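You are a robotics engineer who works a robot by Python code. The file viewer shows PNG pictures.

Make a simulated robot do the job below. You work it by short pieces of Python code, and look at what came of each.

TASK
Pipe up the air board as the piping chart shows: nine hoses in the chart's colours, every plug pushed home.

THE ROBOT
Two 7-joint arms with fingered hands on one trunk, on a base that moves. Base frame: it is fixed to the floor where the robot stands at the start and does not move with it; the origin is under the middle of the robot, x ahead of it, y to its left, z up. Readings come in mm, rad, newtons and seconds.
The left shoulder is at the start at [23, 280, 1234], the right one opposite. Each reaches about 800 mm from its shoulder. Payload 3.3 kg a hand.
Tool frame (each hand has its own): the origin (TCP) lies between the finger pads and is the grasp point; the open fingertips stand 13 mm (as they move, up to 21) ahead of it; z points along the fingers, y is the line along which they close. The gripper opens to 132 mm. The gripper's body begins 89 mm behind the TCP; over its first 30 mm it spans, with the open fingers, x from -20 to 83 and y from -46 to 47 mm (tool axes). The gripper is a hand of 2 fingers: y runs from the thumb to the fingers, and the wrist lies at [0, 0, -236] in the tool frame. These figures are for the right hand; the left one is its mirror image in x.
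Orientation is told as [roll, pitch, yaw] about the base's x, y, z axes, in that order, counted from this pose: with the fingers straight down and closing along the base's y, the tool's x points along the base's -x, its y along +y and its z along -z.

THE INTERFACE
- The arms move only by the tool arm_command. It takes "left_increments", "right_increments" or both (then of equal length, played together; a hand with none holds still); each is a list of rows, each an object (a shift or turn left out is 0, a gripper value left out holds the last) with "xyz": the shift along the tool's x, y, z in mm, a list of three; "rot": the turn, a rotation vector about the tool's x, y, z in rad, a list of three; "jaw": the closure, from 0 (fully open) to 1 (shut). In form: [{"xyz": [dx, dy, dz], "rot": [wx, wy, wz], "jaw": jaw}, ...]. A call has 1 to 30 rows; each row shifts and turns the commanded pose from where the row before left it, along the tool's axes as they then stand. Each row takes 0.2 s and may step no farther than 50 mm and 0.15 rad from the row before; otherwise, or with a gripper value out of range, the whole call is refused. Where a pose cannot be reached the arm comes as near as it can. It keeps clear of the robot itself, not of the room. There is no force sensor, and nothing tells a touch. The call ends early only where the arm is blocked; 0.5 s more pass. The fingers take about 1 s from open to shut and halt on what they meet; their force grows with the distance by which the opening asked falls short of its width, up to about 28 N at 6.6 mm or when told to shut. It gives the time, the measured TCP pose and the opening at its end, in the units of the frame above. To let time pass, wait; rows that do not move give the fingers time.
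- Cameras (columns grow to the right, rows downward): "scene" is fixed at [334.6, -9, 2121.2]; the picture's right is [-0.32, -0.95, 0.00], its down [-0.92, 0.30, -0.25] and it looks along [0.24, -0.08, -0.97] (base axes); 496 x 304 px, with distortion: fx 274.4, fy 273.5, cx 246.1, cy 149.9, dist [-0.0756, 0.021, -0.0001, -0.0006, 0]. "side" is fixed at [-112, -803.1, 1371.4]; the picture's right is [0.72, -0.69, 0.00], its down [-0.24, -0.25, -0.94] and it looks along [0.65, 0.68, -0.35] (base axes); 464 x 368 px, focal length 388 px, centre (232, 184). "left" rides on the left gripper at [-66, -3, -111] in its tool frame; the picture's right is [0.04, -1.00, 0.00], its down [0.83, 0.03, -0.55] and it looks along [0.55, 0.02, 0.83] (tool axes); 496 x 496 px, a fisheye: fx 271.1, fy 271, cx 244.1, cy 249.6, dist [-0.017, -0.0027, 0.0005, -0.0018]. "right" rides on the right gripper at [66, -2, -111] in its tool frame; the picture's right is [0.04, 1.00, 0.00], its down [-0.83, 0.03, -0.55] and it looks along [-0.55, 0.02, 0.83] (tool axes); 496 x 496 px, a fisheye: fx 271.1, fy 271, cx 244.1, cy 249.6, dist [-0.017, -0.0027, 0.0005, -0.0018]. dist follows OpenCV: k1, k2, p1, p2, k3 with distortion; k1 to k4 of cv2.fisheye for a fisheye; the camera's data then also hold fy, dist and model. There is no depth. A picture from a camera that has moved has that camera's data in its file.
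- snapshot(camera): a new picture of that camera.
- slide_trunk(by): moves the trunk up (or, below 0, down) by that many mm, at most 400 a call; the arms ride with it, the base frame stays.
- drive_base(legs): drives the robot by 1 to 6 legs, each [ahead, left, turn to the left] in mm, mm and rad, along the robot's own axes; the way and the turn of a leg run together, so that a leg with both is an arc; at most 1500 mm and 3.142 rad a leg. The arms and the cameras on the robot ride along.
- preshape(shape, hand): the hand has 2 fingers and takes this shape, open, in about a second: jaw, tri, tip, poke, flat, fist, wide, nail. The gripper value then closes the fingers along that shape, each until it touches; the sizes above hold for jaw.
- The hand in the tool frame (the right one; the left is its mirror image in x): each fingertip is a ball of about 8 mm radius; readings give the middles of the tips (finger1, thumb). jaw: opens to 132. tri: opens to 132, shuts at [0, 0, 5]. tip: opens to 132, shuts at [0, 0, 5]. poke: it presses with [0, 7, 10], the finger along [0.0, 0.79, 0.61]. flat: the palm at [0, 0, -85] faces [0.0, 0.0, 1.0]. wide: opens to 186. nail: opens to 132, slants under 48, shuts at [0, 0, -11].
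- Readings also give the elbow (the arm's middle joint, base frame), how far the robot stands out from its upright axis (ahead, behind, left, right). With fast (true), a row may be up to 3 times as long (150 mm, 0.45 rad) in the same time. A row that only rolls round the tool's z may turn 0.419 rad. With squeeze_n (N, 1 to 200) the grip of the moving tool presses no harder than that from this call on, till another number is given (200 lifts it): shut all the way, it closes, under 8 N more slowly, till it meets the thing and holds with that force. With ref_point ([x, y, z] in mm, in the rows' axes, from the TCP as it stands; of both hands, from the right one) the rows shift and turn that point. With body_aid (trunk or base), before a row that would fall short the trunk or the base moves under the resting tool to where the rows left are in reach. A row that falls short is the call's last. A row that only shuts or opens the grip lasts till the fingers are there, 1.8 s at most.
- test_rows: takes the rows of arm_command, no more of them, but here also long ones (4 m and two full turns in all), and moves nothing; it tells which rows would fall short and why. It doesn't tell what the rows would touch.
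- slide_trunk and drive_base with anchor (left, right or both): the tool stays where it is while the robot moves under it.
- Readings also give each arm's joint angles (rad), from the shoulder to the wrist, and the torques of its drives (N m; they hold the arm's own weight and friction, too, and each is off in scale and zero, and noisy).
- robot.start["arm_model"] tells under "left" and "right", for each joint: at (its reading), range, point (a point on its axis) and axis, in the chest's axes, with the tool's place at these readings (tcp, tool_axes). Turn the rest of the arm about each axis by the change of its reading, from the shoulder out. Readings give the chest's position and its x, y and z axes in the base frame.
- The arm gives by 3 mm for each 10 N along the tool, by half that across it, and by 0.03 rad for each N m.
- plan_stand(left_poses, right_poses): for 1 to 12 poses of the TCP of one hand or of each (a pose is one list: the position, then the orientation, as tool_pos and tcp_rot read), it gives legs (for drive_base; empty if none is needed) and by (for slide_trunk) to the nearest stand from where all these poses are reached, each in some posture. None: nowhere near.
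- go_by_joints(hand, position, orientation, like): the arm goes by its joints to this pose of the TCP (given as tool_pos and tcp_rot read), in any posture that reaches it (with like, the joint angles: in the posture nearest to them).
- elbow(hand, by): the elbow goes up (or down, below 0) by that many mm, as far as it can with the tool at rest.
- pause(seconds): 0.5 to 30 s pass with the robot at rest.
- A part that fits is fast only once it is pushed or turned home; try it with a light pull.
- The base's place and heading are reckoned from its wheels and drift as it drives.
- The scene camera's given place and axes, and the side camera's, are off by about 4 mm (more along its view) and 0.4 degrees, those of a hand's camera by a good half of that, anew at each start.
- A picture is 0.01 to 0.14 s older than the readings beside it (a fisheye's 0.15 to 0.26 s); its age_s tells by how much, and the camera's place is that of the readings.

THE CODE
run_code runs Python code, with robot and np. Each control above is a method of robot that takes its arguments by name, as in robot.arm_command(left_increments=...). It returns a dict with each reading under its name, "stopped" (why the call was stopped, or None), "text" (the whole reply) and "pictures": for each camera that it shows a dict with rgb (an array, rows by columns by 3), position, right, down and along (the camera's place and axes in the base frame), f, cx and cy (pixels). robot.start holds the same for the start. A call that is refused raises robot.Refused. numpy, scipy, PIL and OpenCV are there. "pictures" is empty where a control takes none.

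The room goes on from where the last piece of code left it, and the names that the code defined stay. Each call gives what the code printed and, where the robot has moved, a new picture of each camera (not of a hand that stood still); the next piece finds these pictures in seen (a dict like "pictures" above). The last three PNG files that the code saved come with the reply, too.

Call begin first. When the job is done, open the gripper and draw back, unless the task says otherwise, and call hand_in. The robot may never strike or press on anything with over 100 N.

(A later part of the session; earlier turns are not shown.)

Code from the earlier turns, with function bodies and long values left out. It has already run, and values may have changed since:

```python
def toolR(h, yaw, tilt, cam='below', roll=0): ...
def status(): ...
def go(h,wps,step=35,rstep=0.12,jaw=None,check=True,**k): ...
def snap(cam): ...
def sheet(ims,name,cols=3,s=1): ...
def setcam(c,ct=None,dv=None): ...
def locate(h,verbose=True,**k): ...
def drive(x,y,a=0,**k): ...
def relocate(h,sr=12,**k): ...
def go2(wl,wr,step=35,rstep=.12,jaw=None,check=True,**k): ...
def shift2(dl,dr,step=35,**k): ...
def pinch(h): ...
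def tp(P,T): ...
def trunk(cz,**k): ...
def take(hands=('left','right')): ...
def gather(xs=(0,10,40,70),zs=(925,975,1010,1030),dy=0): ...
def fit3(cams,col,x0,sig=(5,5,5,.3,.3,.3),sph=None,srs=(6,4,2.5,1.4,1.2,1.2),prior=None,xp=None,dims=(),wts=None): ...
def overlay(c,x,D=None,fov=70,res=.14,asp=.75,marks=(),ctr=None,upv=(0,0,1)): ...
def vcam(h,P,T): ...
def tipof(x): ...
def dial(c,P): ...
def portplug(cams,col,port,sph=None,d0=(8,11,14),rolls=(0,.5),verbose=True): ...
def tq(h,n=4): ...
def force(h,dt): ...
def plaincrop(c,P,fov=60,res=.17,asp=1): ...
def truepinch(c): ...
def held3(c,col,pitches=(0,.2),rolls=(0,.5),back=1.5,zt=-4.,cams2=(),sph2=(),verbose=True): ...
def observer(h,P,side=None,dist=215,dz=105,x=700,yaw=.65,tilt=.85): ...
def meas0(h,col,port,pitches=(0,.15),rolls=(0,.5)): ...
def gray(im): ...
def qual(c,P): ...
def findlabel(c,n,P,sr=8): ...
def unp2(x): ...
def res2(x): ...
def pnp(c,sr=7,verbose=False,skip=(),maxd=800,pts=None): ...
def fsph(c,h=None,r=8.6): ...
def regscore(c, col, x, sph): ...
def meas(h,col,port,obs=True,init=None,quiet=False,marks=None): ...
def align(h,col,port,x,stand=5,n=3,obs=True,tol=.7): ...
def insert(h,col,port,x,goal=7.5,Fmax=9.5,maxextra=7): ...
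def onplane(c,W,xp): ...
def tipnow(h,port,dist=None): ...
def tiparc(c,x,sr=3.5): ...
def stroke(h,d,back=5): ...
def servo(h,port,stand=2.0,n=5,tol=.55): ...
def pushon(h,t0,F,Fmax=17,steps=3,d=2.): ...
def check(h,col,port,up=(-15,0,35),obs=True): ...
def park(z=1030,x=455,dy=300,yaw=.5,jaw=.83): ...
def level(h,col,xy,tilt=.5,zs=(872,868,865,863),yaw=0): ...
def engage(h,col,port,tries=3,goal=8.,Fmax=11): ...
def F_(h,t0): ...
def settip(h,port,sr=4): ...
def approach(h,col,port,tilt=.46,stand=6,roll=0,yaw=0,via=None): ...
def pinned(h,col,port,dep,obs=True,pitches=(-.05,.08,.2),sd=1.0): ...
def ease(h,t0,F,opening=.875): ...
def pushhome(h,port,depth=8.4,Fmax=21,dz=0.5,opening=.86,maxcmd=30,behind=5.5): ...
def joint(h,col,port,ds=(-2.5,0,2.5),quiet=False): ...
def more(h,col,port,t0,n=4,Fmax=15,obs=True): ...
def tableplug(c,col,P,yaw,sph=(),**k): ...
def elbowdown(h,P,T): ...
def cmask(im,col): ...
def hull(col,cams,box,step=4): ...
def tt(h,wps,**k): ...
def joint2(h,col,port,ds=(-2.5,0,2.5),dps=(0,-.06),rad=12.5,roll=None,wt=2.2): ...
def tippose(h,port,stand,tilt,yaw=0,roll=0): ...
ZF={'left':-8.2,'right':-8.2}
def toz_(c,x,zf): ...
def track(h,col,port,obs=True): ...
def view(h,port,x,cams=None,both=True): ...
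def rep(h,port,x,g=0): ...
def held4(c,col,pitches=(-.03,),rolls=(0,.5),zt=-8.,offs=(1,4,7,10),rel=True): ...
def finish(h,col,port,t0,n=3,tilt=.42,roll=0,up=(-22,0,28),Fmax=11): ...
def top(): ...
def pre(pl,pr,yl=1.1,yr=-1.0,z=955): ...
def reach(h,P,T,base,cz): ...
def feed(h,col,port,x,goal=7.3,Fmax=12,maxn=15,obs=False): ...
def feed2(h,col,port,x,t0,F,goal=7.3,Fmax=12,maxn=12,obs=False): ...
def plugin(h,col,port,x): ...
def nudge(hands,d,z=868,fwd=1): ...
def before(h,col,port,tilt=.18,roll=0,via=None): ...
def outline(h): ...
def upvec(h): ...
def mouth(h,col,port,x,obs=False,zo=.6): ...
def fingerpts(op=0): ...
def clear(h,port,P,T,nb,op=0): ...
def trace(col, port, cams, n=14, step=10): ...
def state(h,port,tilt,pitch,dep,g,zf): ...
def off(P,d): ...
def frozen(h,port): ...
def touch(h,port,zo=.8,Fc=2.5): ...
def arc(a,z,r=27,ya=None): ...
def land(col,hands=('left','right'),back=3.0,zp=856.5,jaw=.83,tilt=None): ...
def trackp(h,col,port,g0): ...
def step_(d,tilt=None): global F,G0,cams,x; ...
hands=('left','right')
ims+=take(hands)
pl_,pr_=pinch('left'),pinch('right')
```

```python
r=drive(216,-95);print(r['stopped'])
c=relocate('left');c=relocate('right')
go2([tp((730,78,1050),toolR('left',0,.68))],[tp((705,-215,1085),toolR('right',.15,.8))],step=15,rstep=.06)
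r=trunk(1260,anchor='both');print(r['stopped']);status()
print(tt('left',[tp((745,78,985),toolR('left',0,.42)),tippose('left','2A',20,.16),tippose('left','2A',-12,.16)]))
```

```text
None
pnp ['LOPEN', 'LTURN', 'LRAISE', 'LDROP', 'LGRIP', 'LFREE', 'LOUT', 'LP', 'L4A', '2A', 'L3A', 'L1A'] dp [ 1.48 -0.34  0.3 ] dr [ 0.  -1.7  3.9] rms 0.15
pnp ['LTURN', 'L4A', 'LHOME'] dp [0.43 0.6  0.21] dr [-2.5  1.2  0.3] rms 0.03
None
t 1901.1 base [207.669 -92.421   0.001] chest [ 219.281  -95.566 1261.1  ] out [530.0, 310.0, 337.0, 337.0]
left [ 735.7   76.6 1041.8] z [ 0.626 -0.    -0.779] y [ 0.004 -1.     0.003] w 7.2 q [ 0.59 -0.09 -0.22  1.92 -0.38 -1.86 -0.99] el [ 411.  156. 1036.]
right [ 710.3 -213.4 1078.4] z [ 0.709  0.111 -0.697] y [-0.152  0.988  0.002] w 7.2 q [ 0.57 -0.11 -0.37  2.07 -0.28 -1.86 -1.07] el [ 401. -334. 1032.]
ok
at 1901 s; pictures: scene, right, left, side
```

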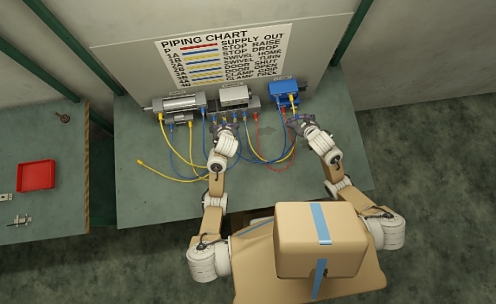

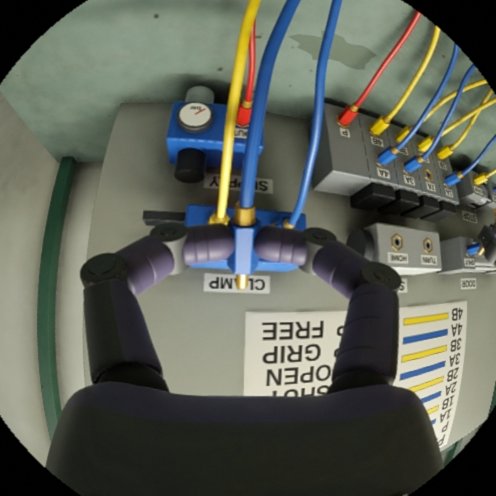

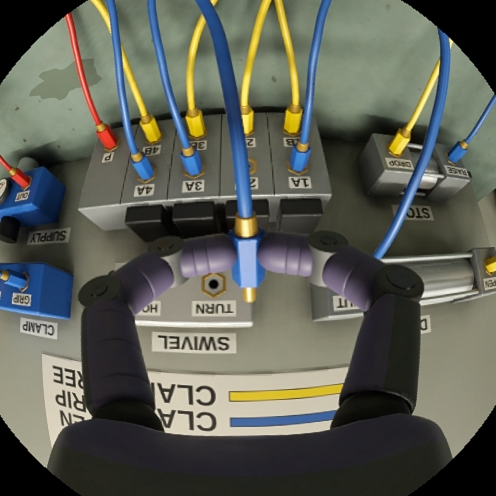

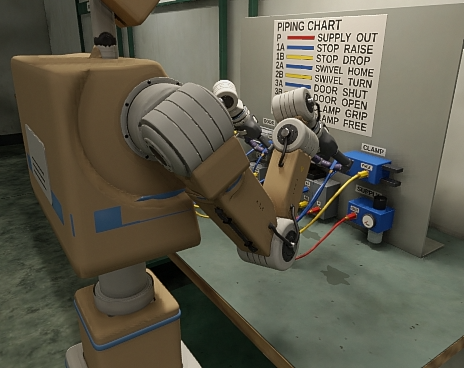

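```python
h='left';port='2A';COL='B'
x=held4(locate('left',verbose=False),'B',offs=(3,6),pitches=(0,),rolls=(0,),zt=-8.2)
x,cams=before('left','B','2A',tilt=.15,via=[tp((750,78,985),toolR('left',0,.42))])
o=joint2('left','B','2A')
sheet(view(h,port,x,cams)+o[1],'a.png',2);status()
```

```text
left tilt 0.68 plug [ 735.03   78.31 1051.54    0.01    0.69   -0.1 ] inhand [ 5.  -1.2 -8.2] good 48 alt [(47, 0.69)] w 7.2
left tip [-20.1  -0.7   0.6] ypr [-0.01  0.17 -0.3 ] ih [ 4.9 -1.5 -8.2] g 40 w 7.1
left tip [-9.3  0.8  0.3] ypr [-0.01  0.17 -0.29] ih [ 4.7 -1.6 -8.2] g 32 w 7.1
left tip-port [-9.8  0.8  0.9] yaw -0.01 pitch 0.17 roll -0.60 inhand [ 4.3 -1.5 -8.6] good 68 [55, 34] alt [(65, [-0.3, 0.0, 0.2]), (65, [-0.4, 0.0, 0.2])] marks 5 6
Traceback (most recent call last):
  File "code229", line 5, in <module>
    sheet(view(h,port,x,cams)+o[1],'a.png',2);status()
    ~~~~~^^^^^^^^^^^^^^^^^^^^^^^^^^^^^^^^^^^^
  File "code9", line 21, in sheet
    for i,m in enumerate(ims): o[i//cols*h:i//cols*h+m.shape[0],i%cols*w:i%cols*w+m.shape[1]]=m
                               ~^^^^^^^^^^^^^^^^^^^^^^^^^^^^^^^^^^^^^^^^^^^^^^^^^^^^^^^^^^^^^
ValueError: could not broadcast input array from shape (381,508,3) into shape (333,508,3)
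at 1908 s; pictures: scene, left, side
```

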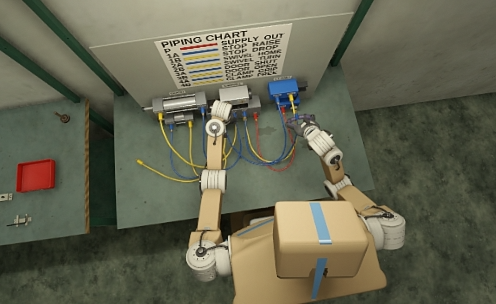

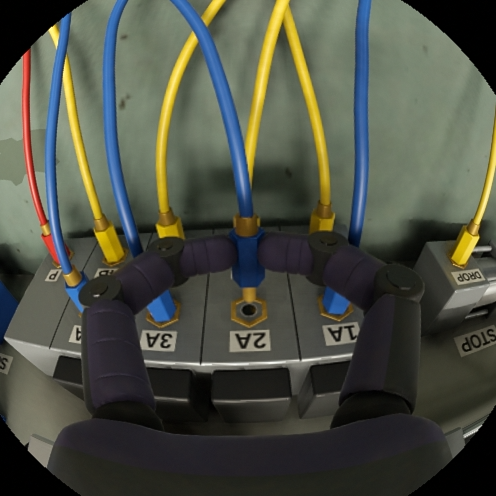

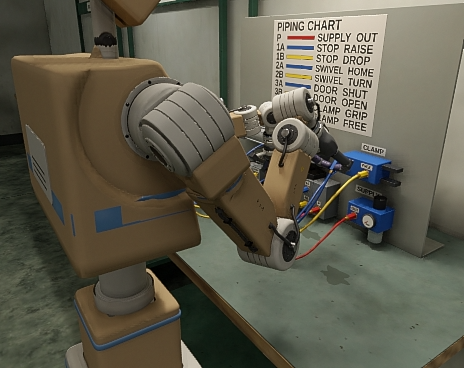

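```python
ZF['left']=-8.4
x,cams,g=track(h,COL,port,obs=False);rep(h,port,x,g);status()
x,t0,F=plugin('left','B','2A',x)
```

```text
left tip [-9.5  0.8  0.5] ypr [-0.01  0.17 -0.69] ih [ 4.6 -1.4 -8.4] g 31 w 7.1
t 1908.8 base [207.669 -92.421   0.001] chest [ 219.401  -95.135 1259.8  ] out [592.0, 310.0, 339.0, 337.0]
left [784.1  78.3 926.4] z [ 0.155  0.005 -0.988] y [-0.004 -1.    -0.006] w 7.1 q [ 0.97 -0.14 -0.09  0.87 -0.29 -1.69 -1.12] el [ 483.  139. 1116.]
right [ 710.5 -212.1 1077.8] z [ 0.708  0.111 -0.697] y [-0.152  0.988  0.002] w 7.2 q [ 0.57 -0.11 -0.37  2.07 -0.28 -1.86 -1.07] el [ 398. -336. 1028.]
 tip [-2.9  0.6  0.8] mid [ 0.6 -4.1] yaw -0.00 pitch 0.18 ih [ 4.7 -1.2 -8.4] g 27 F [0. 0. 0.] w 7.1 q4 0.80
 tip [-0.3  0.6  1. ] mid [ 0.8 -3.8] yaw -0.01 pitch 0.18 ih [ 4.7 -1.2 -8.4] g 30 F [ 0.2 -0.   0. ] w 7.1 q4 0.77
 tip [ 1.  -0.2  0.4] mid [-0.3 -3.9] yaw 0.00 pitch 0.16 ih [ 4.4 -1.2 -8.4] g 25 F [ 1.1 -1.4 -0.4] w 7.6 q4 0.75
 tip [ 2.  -0.1  1.1] mid [-0.  -3.8] yaw -0.00 pitch 0.18 ih [ 4.6 -1.4 -8.4] g 24 F [ 7.1 -0.5  0.2] w 6.9 q4 0.72
 in the mouth
 tip [2.  0.1 0.5] mid [ 0.1 -3.5] yaw -0.00 pitch 0.15 ih [ 4.4 -1.2 -8.4] g 23 F [4.9 1.3 1.8] w 6.5 q4 0.73
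 tip [2.4 0.1 1.1] mid [ 0.3 -2.5] yaw -0.01 pitch 0.14 ih [ 4.5 -1.4 -8.4] g 24 F [3.5 0.5 3.6] w 6.5 q4 0.73
 tip [3.1 0.2 1.3] mid [ 0.  -0.3] yaw 0.01 pitch 0.06 ih [ 3.9 -1.2 -8.4] g 23 F [ 4.3 -0.1  4.7] w 5.5 q4 0.71
 tip [5.4 0.5 0.8] mid [ 0.  -0.1] yaw 0.02 pitch 0.03 ih [ 3.9 -1.2 -8.4] g 24 F [ 3.  -0.3  4.7] w 5.5 q4 0.69
 tip [5.7 0.2 1. ] mid [ 0.2 -0.3] yaw 0.00 pitch 0.05 ih [ 3.8 -1.3 -8.4] g 26 F [6.9 0.2 4.1] w 5.5 q4 0.67
 tip [ 6.4 -0.1  1.2] mid [ 0.5 -0.5] yaw -0.02 pitch 0.06 ih [ 3.7 -1.4 -8.4] g 27 F [13.2  1.   4. ] w 5.5 q4 0.63
at 1923 s; pictures: scene, left, side, a.png
```

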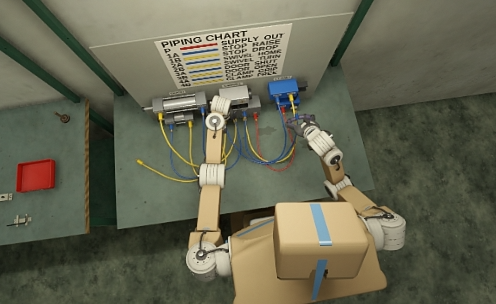

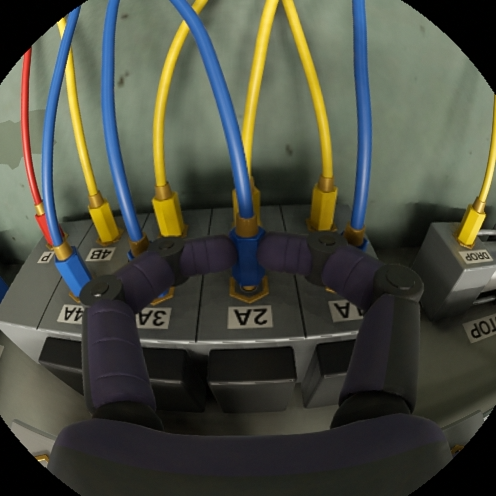

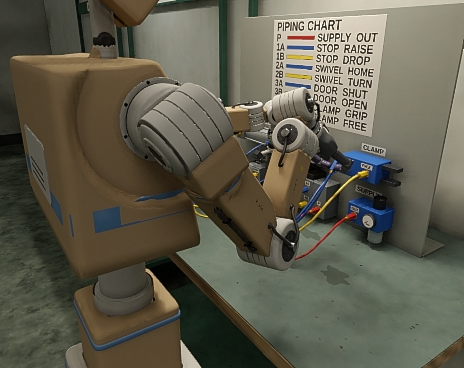

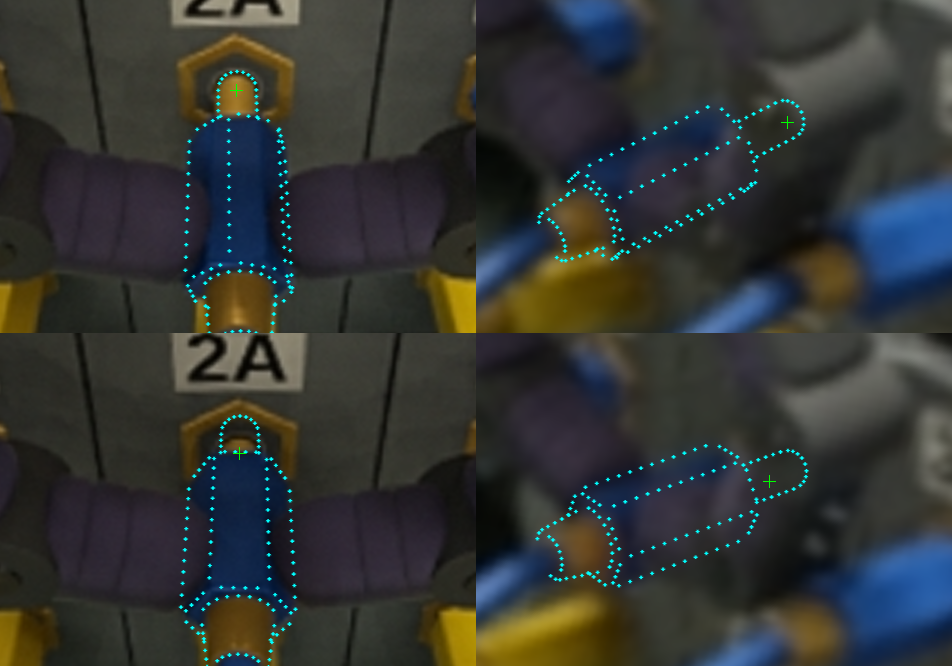

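```python
x,F=more('left','B','2A',t0,n=2,Fmax=17,obs=False)
x,cams,g=track(h,COL,port,obs=False);sheet(view(h,port,x,cams),'a.png',2)
```

```text
tip [7.  0.2 1. ] mid [ 0.7 -0.5] ih [ 3.5 -1.6 -8.4] g 20 F [16.6  0.9  3.4] w 5.5
 tip [8.6 0.  1. ] mid [0.2 0.1] ih [ 3.1 -1.5 -8.4] g 20 F [16.3 -0.3  4.7] w 5.5
at 1927 s; pictures: scene, left, side, a.png
```

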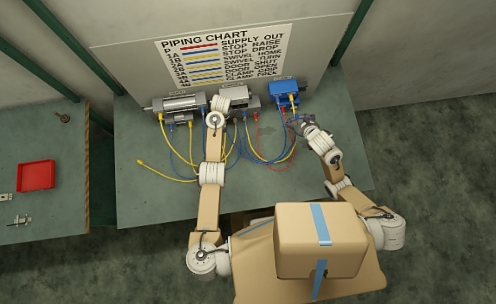

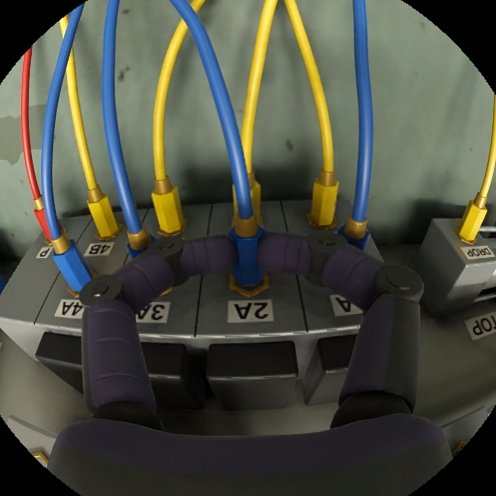

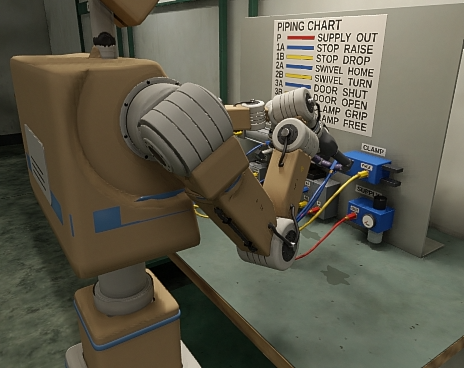

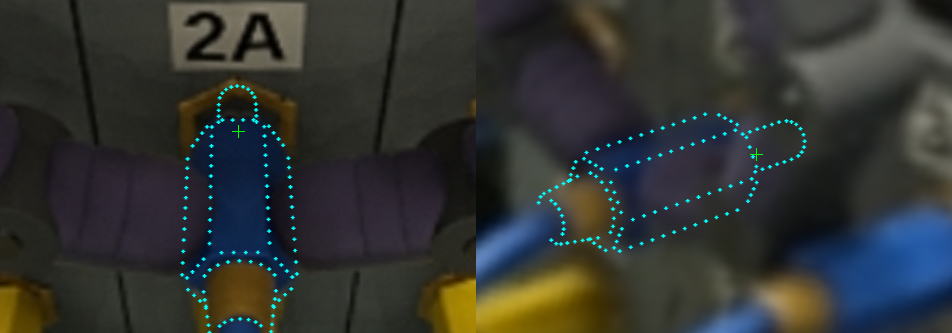

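```python
ims=finish('left','B','2A',t0,n=1,roll=0,tilt=.36,up=(-25,0,35)); sheet(ims,'a.png',3)
```

```text
tip [12.4 -0.4  1.7] mid [-0.   0.3] ih [ 3.4 -1.3 -8.4] g 21 F [11.5 -0.8  4. ] w 5.5
 eased F [-0.8 -1.6  5.4]
2A depth 17.7 [-9.4 -0.  -2.6] [ 0.01  0.1  -0.08] good 50 [89] alt [(48, np.float64(17.3)), (42, np.float64(14.6)), (40, np.float64(15.4))]
at [-35.6   0.1   0. ] marks 6
 cmd 4 [-33.9   0.8  -0.4] F [7.5 0.1 1.3] w 0.0
 cmd 6.5 [-33.1   0.5   0.1] F [12.8  0.6  2.5] w 0.0
 cmd 9.0 [-32.7   0.4  -0.4] F [21.9  1.6  4.1] w 0.4
 eased F [4.3 1.  2.5]
2A depth 12.4 [-14.8   0.1   1.3] [-0.    0.03 -0.3 ] good 100 [74, 67] alt [(98, np.float64(12.6)), (86, np.float64(12.7)), (83, np.float64(12.9))]
at 1948 s; pictures: scene, left, side, a.png
```

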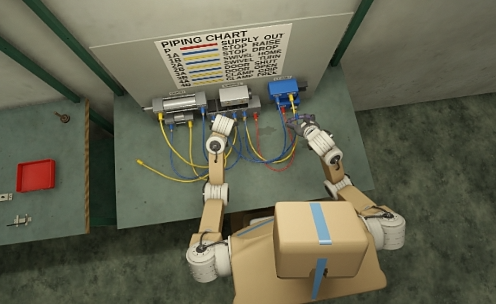

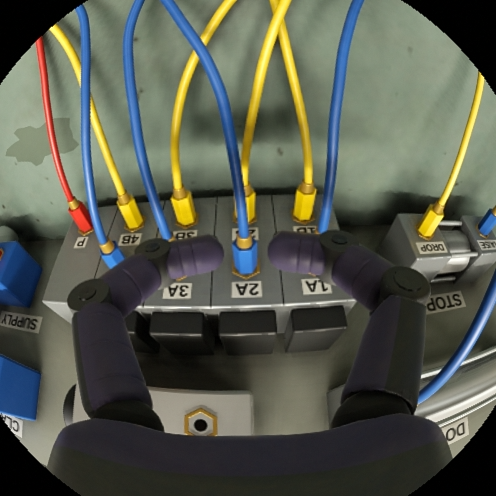

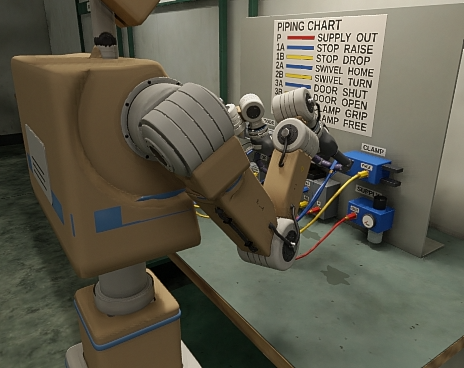

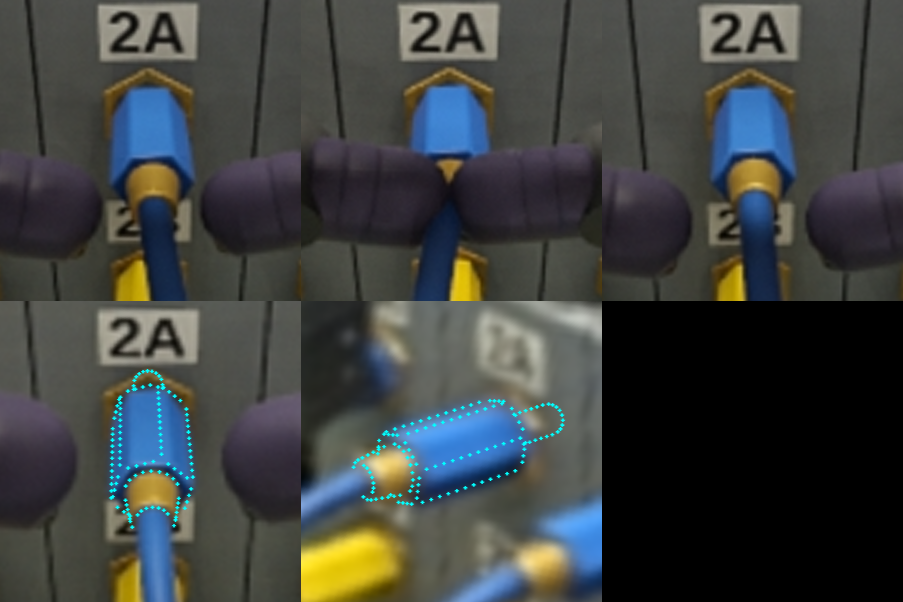

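```python
go('left',[tp((745,78,1010),toolR('left',0,.55)),tp((715,78,1060),toolR('left',0,.72))],step=15,rstep=.06)
go('right',[tp((700,-250,1080),toolR('right',0,.8))],step=15,rstep=.06)
trunk(1345)
r=drive(216,170);print(r['stopped']);status()
c=relocate('left');c=relocate('right')
x=held4(locate('right',verbose=False),'B',offs=(2,5),pitches=(0,),rolls=(0,),zt=-8.2)
sheet([overlay(locate('right',verbose=False),x,fov=60,res=.2,asp=1)],'a.png',1);top()
```

```text
None
t 1955.7 base [219.057 159.567  -0.01 ] chest [ 228.653  160.513 1345.4  ] out [517.0, 311.0, 336.0, 338.0]
left [ 734.9  330.7 1135.4] z [ 0.659 -0.007 -0.752] y [-0.006 -1.     0.004] w 19.4 q [ 0.56 -0.06 -0.26  2.   -0.33 -1.87 -1.  ] el [ 424.  414. 1114.]
right [ 718.8    3.  1156.8] z [ 0.715 -0.005 -0.699] y [ 0.005  1.    -0.002] w 7.8 q [ 0.57  0.   -0.41  2.1  -0.28 -1.9  -0.9 ] el [ 413. -111. 1115.]
pnp ['LOPEN', 'LSHUT', 'LTURN', 'LDROP', 'L1A'] dp [-0.92  1.24 -0.94] dr [-0.6  1.   3. ] rms 0.02
pnp ['LSHUT', 'LTURN', 'TURN', 'LGRIP', 'LFREE', 'LOUT', 'LP', 'HOME', 'L2A', 'L3A', 'L1A'] dp [-0.09 -0.    0.01] dr [-2.2  0.3 -3.9] rms 0.23
right tilt 0.80 plug [ 713.5     3.56 1165.53   -0.      0.82    0.1 ] inhand [-4.6  0.3 -8.2] good 44 alt [(34, 0.83)] w 7.8
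at 1958 s; pictures: scene, right, left, side, a.png, t.png
```

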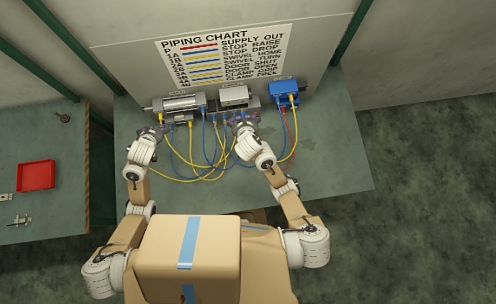

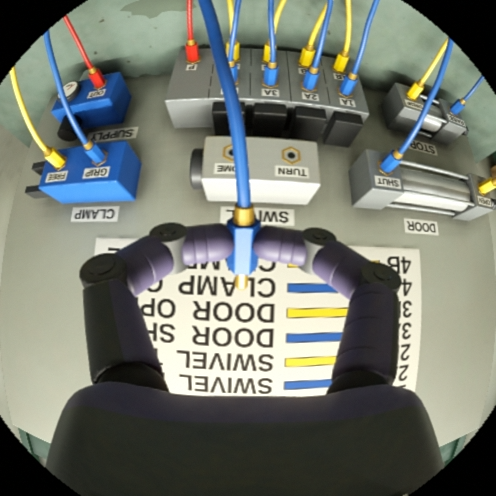

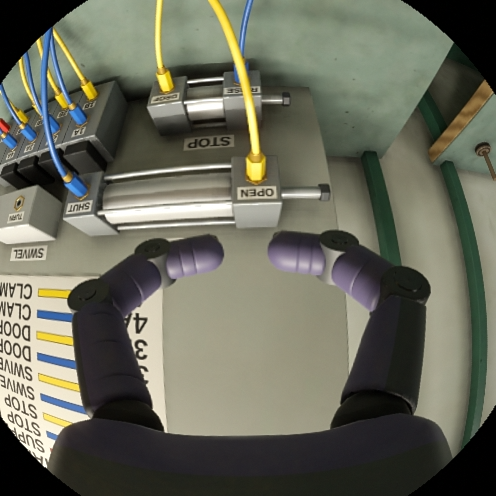

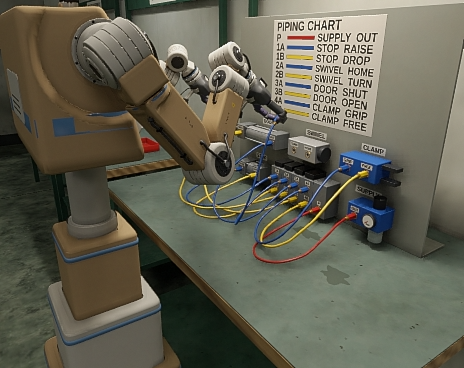

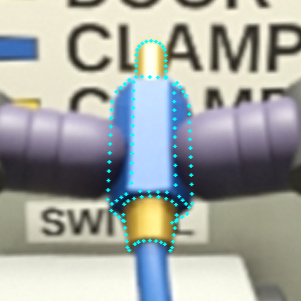

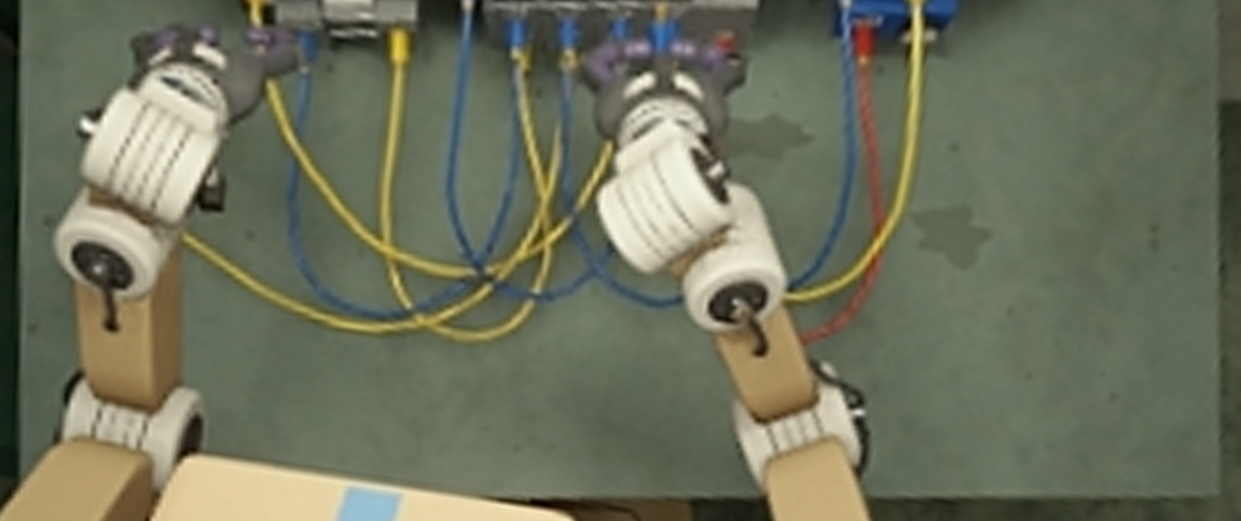

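```python
h='right';port='HOME';COL='B'
go('left',[tp((735,225,1105),toolR('left',-.3,.7))],step=20,rstep=.06)
print(tt('right',[tp((745,-9,1090),toolR('right',0,.5)),tippose('right','HOME',20,.13),tippose('right','HOME',-12,.13)]))
x,cams=before('right','B','HOME',tilt=.13,via=[tp((745,-9,1090),toolR('right',0,.5))])
o=joint2('right','B','HOME')
sheet(o[1],'a.png',2);status()
```

```text
ok
right tip [-20.8   0.7  -0.5] ypr [0.   0.15 0.09] ih [-4.5  0.3 -8.2] g 39 w 7.4
right tip [-10.3   0.2  -0. ] ypr [0.01 0.18 0.14] ih [-4.7  0.2 -8.2] g 32 w 7.4
right tip-port [-11.2   0.2   0.7] yaw 0.01 pitch 0.17 roll 0.50 inhand [-3.9  0.3 -9.2] good 80 [76, 38] alt [(78, [0.3, -0.1, -0.5]), (76, [0.2, -0.0, -0.3])] marks 8 8
t 1966.0 base [218.6   160.587  -0.011] chest [ 229.267  160.208 1344.9  ] out [586.0, 311.0, 340.0, 340.0]
left [ 741.7  223.1 1094.7] z [ 0.616 -0.187 -0.765] y [-0.291 -0.957 -0.001] w 19.4 q [ 0.55 -0.17 -0.36  1.79 -0.39 -1.66 -1.07] el [ 417.  380. 1114.]
right [ 784.2   -8.9 1034. ] z [ 0.132  0.002 -0.991] y [0.    1.    0.002] w 7.4 q [ 0.97 -0.17 -0.09  0.94 -0.19 -1.79 -1.2 ] el [ 486.  -74. 1206.]
at 1966 s; pictures: scene, right, left, side, a.png
```

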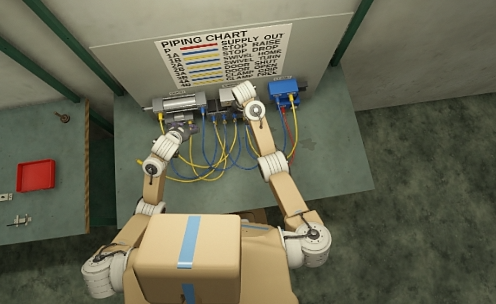

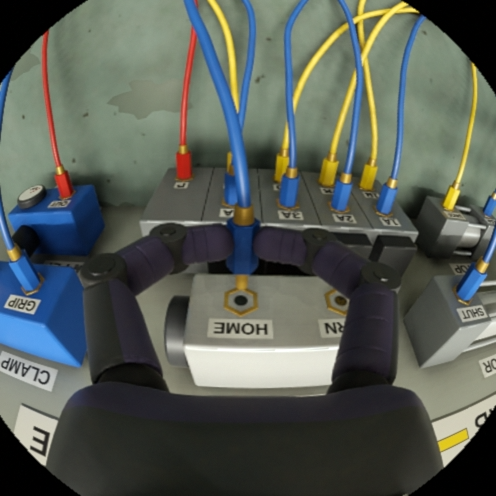

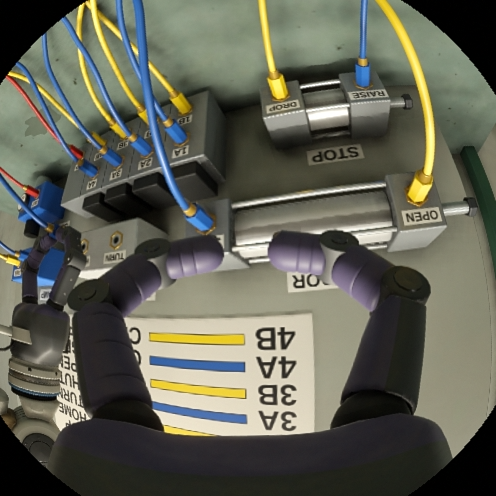

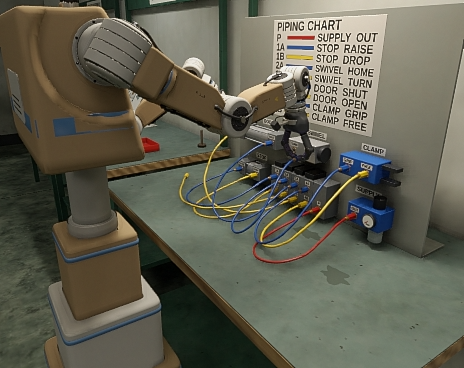

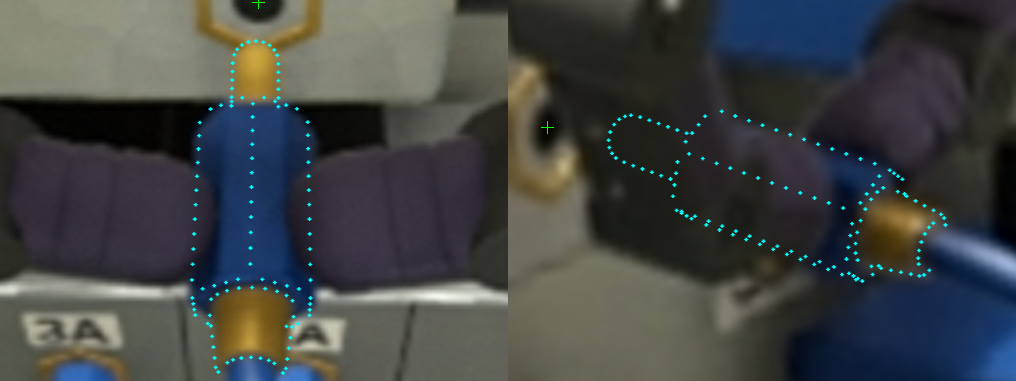

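```python
ZF['right']=-8.7
x,cams,g=track(h,COL,port,obs=False);rep(h,port,x,g)
x,t0,F=plugin('right','B','HOME',x)
```

```text
right tip [-10.8   0.2  -0. ] ypr [0.01 0.15 0.58] ih [-4.1  0.3 -8.7] g 34 w 7.4
 tip [-2.5  0.8  1.7] mid [ 0.7 -3. ] yaw 0.00 pitch 0.17 ih [-4.2  0.2 -8.7] g 27 F [0. 0. 0.] w 7.4 q4 0.86
 tip [-1.8  0.2  1.7] mid [ 0.1 -3.1] yaw 0.00 pitch 0.18 ih [-4.3  0.2 -8.7] g 29 F [0. 0. 0.] w 7.4 q4 0.85
 tip [-1.5  1.1  1.1] mid [ 1.  -3.6] yaw 0.00 pitch 0.17 ih [-4.3  0.2 -8.7] g 29 F [0. 0. 0.] w 7.4 q4 0.84
 tip [-2.1 -0.4  0.7] mid [-0.7 -3.9] yaw 0.01 pitch 0.17 ih [-4.2  0.3 -8.7] g 28 F [0. 0. 0.] w 7.4 q4 0.85
 tip [-0.4 -1.2  1. ] mid [-1.5 -3.5] yaw 0.01 pitch 0.17 ih [-4.2  0.4 -8.7] g 32 F [ 0.1 -0.3 -0.3] w 7.4 q4 0.84
 tip [1.2 0.2 0.8] mid [-0.  -3.7] yaw 0.01 pitch 0.16 ih [-4.   0.3 -8.7] g 29 F [ 0.9  0.2 -0.8] w 7.4 q4 0.81
 tip [2.4 0.1 0.8] mid [ 0.  -3.5] yaw 0.00 pitch 0.16 ih [-4.   0.4 -8.7] g 31 F [ 2.3  0.2 -0.1] w 7.0 q4 0.79
 in the mouth
 tip [ 3.1 -0.2  0.7] mid [ 0.1 -3.1] yaw -0.01 pitch 0.14 ih [-4.   0.1 -8.7] g 36 F [3.2 1.9 1.5] w 6.5 q4 0.78
 tip [ 3.8 -0.2  0.4] mid [-0.  -1.4] yaw -0.01 pitch 0.07 ih [-3.6  0.2 -8.7] g 36 F [ 3.2 -0.1  4.2] w 6.1 q4 0.77
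 tip [6.5 0.  0.7] mid [-0.1 -1. ] yaw 0.00 pitch 0.06 ih [-3.7  0.2 -8.7] g 36 F [ 2.4 -0.9  5.2] w 5.8 q4 0.74
 tip [7.3 0.  0.5] mid [-0.1 -0.2] yaw 0.01 pitch 0.02 ih [-3.2  0.3 -8.7] g 35 F [ 5.8 -1.4  4.3] w 5.8 q4 0.71
 tip [8.7 0.  0.6] mid [-0.1  0.1] yaw 0.00 pitch 0.02 ih [-3.   0.4 -8.7] g 26 F [ 8.1 -2.   4.5] w 5.8 q4 0.68
at 1986 s; pictures: scene, right, side, a.png
```

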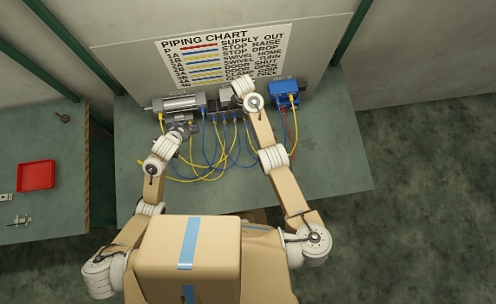

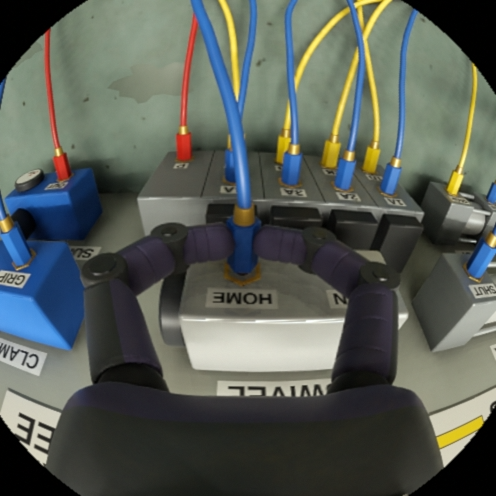

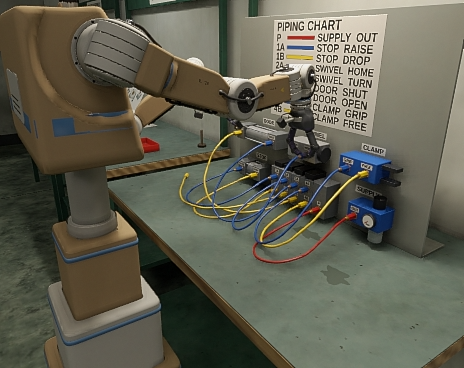

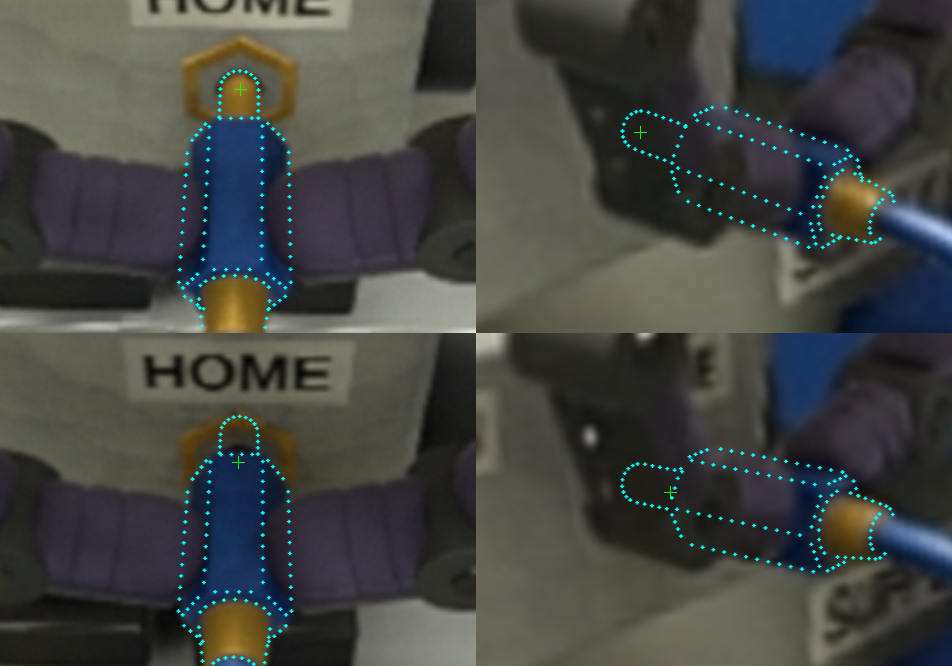

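```python
ims=finish('right','B','HOME',t0,n=2,roll=0,up=(-22,0,28)); sheet(ims,'a.png',3)
```

```text
tip [12.  -0.2  0.9] mid [0.  0.3] ih [-2.8  0.2 -8.7] g 32 F [ 7.3 -1.1  3.5] w 5.8
 tip [13.2 -0.3  1.2] mid [-0.1  0. ] ih [-3.1  0.1 -8.7] g 36 F [ 8.9 -1.7  2.7] w 5.8
 eased F [-0.   0.9  8.1]
HOME depth 16.3 [-10.8   0.2  -1. ] [ 0.    0.07 -0.12] good 47 [83] alt [(42, np.float64(15.7)), (41, np.float64(10.3)), (35, np.float64(10.8))]
at [-34.4   0.6   0.7] marks 8
 cmd 4 [-33.6  -0.8   0.6] F [7.1 0.8 0.8] w 0.0
 cmd 6.5 [-33.2  -1.8  -0. ] F [12.2  0.3 -0.2] w 0.0
 cmd 9.0 [-33.1  -2.    0. ] F [15.1  0.8 -0.7] w 0.0
 cmd 10.5 [-32.9  -2.2   0.1] F [18.7 -0.5  1.4] w 0.0
 cmd 12.0 [-32.9  -1.8   0. ] F [22.1 -1.6  2.2] w 0.0
 eased F [10.6 -0.4 -0. ]
HOME depth 12.8 [-14.3  -0.7   0.8] [0.03 0.03 0.22] good 98 [78, 68] alt [(96, np.float64(13.1)), (95, np.float64(13.0)), (95, np.float64(13.0))]
at 2012 s; pictures: scene, right, side, a.png
```

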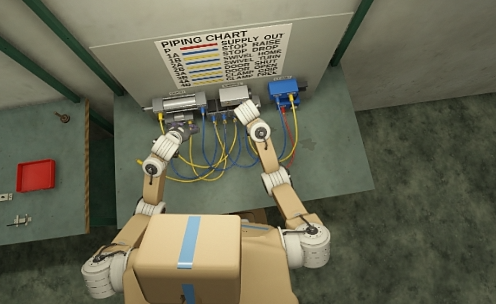

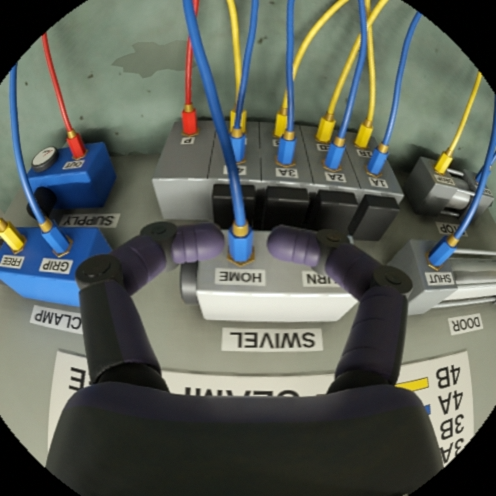

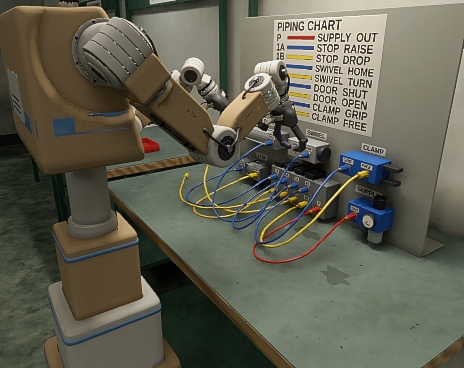

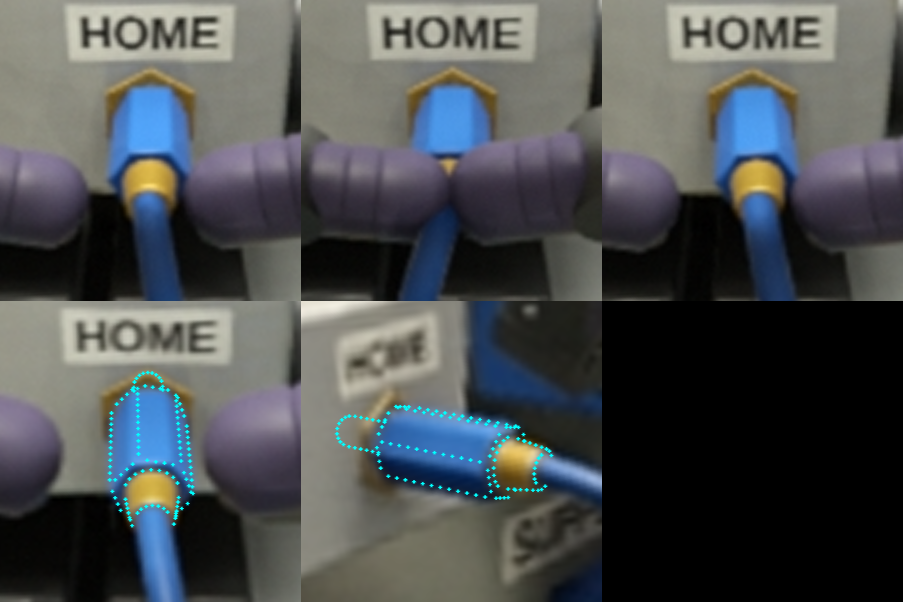

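```python
go2([tp((700,330,1140),toolR('left',0,.7))],[tp((745,-12,1115),toolR('right',0,.62)),tp((680,-120,1140),toolR('right',0,.75))],step=20,rstep=.06)
r=drive(214,248);print(r['stopped']);c=relocate('left');c=relocate('right');status()
go2([tp((650,400,1080),toolR('left',-.25,.45))],[tp((650,-10,1100),toolR('right',.3,.55))],step=25,rstep=.06)
top()
```

```text
None
pnp ['LOPEN', 'LSHUT', 'LDROP', 'L1A'] dp [-0.12  0.48 -0.06] dr [-0.4 -0.2  2.4] rms 0.02
pnp ['LOPEN', 'TURN', 'LRAISE', 'LGRIP', 'LP', 'L4A', 'L2A', 'L3A', 'L1A'] dp [-1.38 -0.49 -0.34] dr [-1.2 -1.4 -1.2] rms 0.03
t 2017.1 base [221.256 249.875  -0.005] chest [ 220.806  250.093 1345.1  ] out [537.0, 312.0, 334.0, 336.0]
left [ 700.4  420.3 1131.3] z [ 0.647 -0.001 -0.763] y [ 0.003 -1.     0.004] w 19.4 q [ 0.5  -0.04 -0.3   2.11 -0.29 -1.94 -1.  ] el [ 408.  508. 1104.]
right [ 746.3   80.7 1105.7] z [ 0.581  0.003 -0.814] y [-0.003  1.     0.002] w 20.1 q [ 0.6  -0.07 -0.26  1.82 -0.27 -1.82 -1.05] el [ 420.   -7. 1123.]
Traceback (most recent call last):
  File "code237", line 3, in <module>
    go2([tp((650,400,1080),toolR('left',-.25,.45))],[tp((650,-10,1100),toolR('right',.3,.55))],step=25,rstep=.06)
    ~~~^^^^^^^^^^^^^^^^^^^^^^^^^^^^^^^^^^^^^^^^^^^^^^^^^^^^^^^^^^^^^^^^^^^^^^^^^^^^^^^^^^^^^^^^^^^^^^^^^^^^^^^^^^
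  File "code22", line 17, in go2
    if 'every row is in reach' not in t['text']: raise RuntimeError('test: '+t['text'])
                                                 ^^^^^^^^^^^^^^^^^^^^^^^^^^^^^^^^^^^^^^
RuntimeError: test: right hand would fall short: row 6 (row 6: joint 6 at its end (1 is at the shoulder); short by 11.0 mm and 0.017 rad; another posture of the arm reaches the last pose; with body_aid the robot looks for a place from which the rows are in reach)
left fingertips at the last pose, as now bent (base frame): [[705.0, 261.0, 1080.0], [720.0, 293.0, 1080.0]]
right fingertips at the last pose, as now bent (base frame): [[631.0, -109.0, 1099.0], [635.0, -144.0, 1099.0]]
at 2017 s; pictures: scene, right, left, side
```

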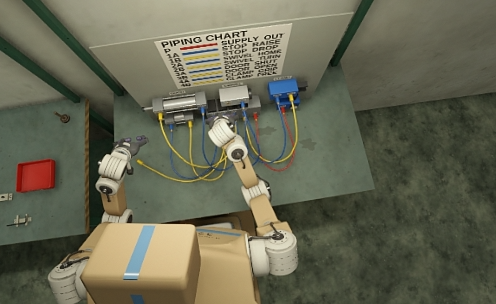

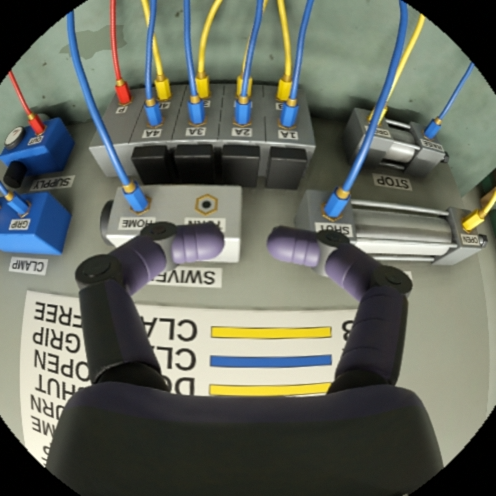

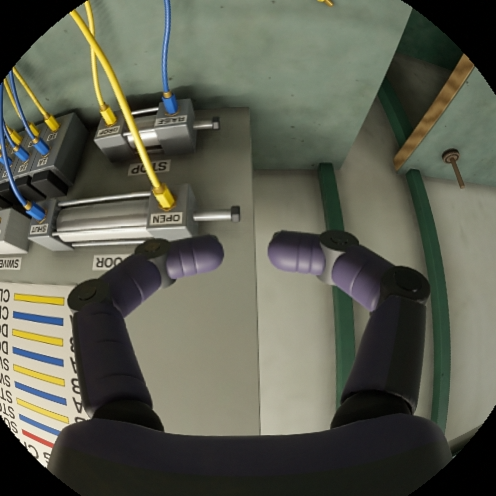

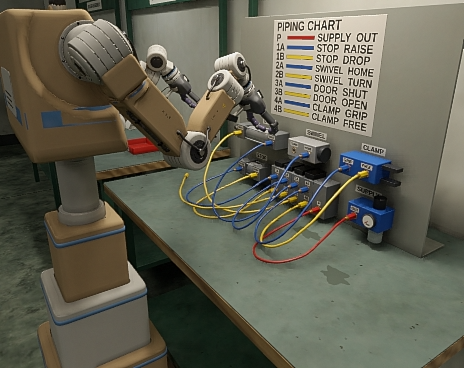

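```python
go('right',[tp((670,0,1135),toolR('right',.1,.8))],step=25,rstep=.06)
for P in [tp((620,330,1040),toolR('left',-.3,.45)),tp((630,350,1060),toolR('left',-.3,.55))]:
    print(tt('left',[P]))
go('left',[tp((630,350,1060),toolR('left',-.3,.55))],step=25,rstep=.06)
top()
import cv2
s=snap('side')['rgb'] if isinstance(snap('side'),dict) else None
from PIL import Image
Image.fromarray(cv2.resize(s[120:280,160:360],None,fx=5,fy=5,interpolation=cv2.INTER_CUBIC)).save('s.png')
```

```text
ok
ok
at 2021 s; pictures: scene, right, left, side, t.png, s.png
```

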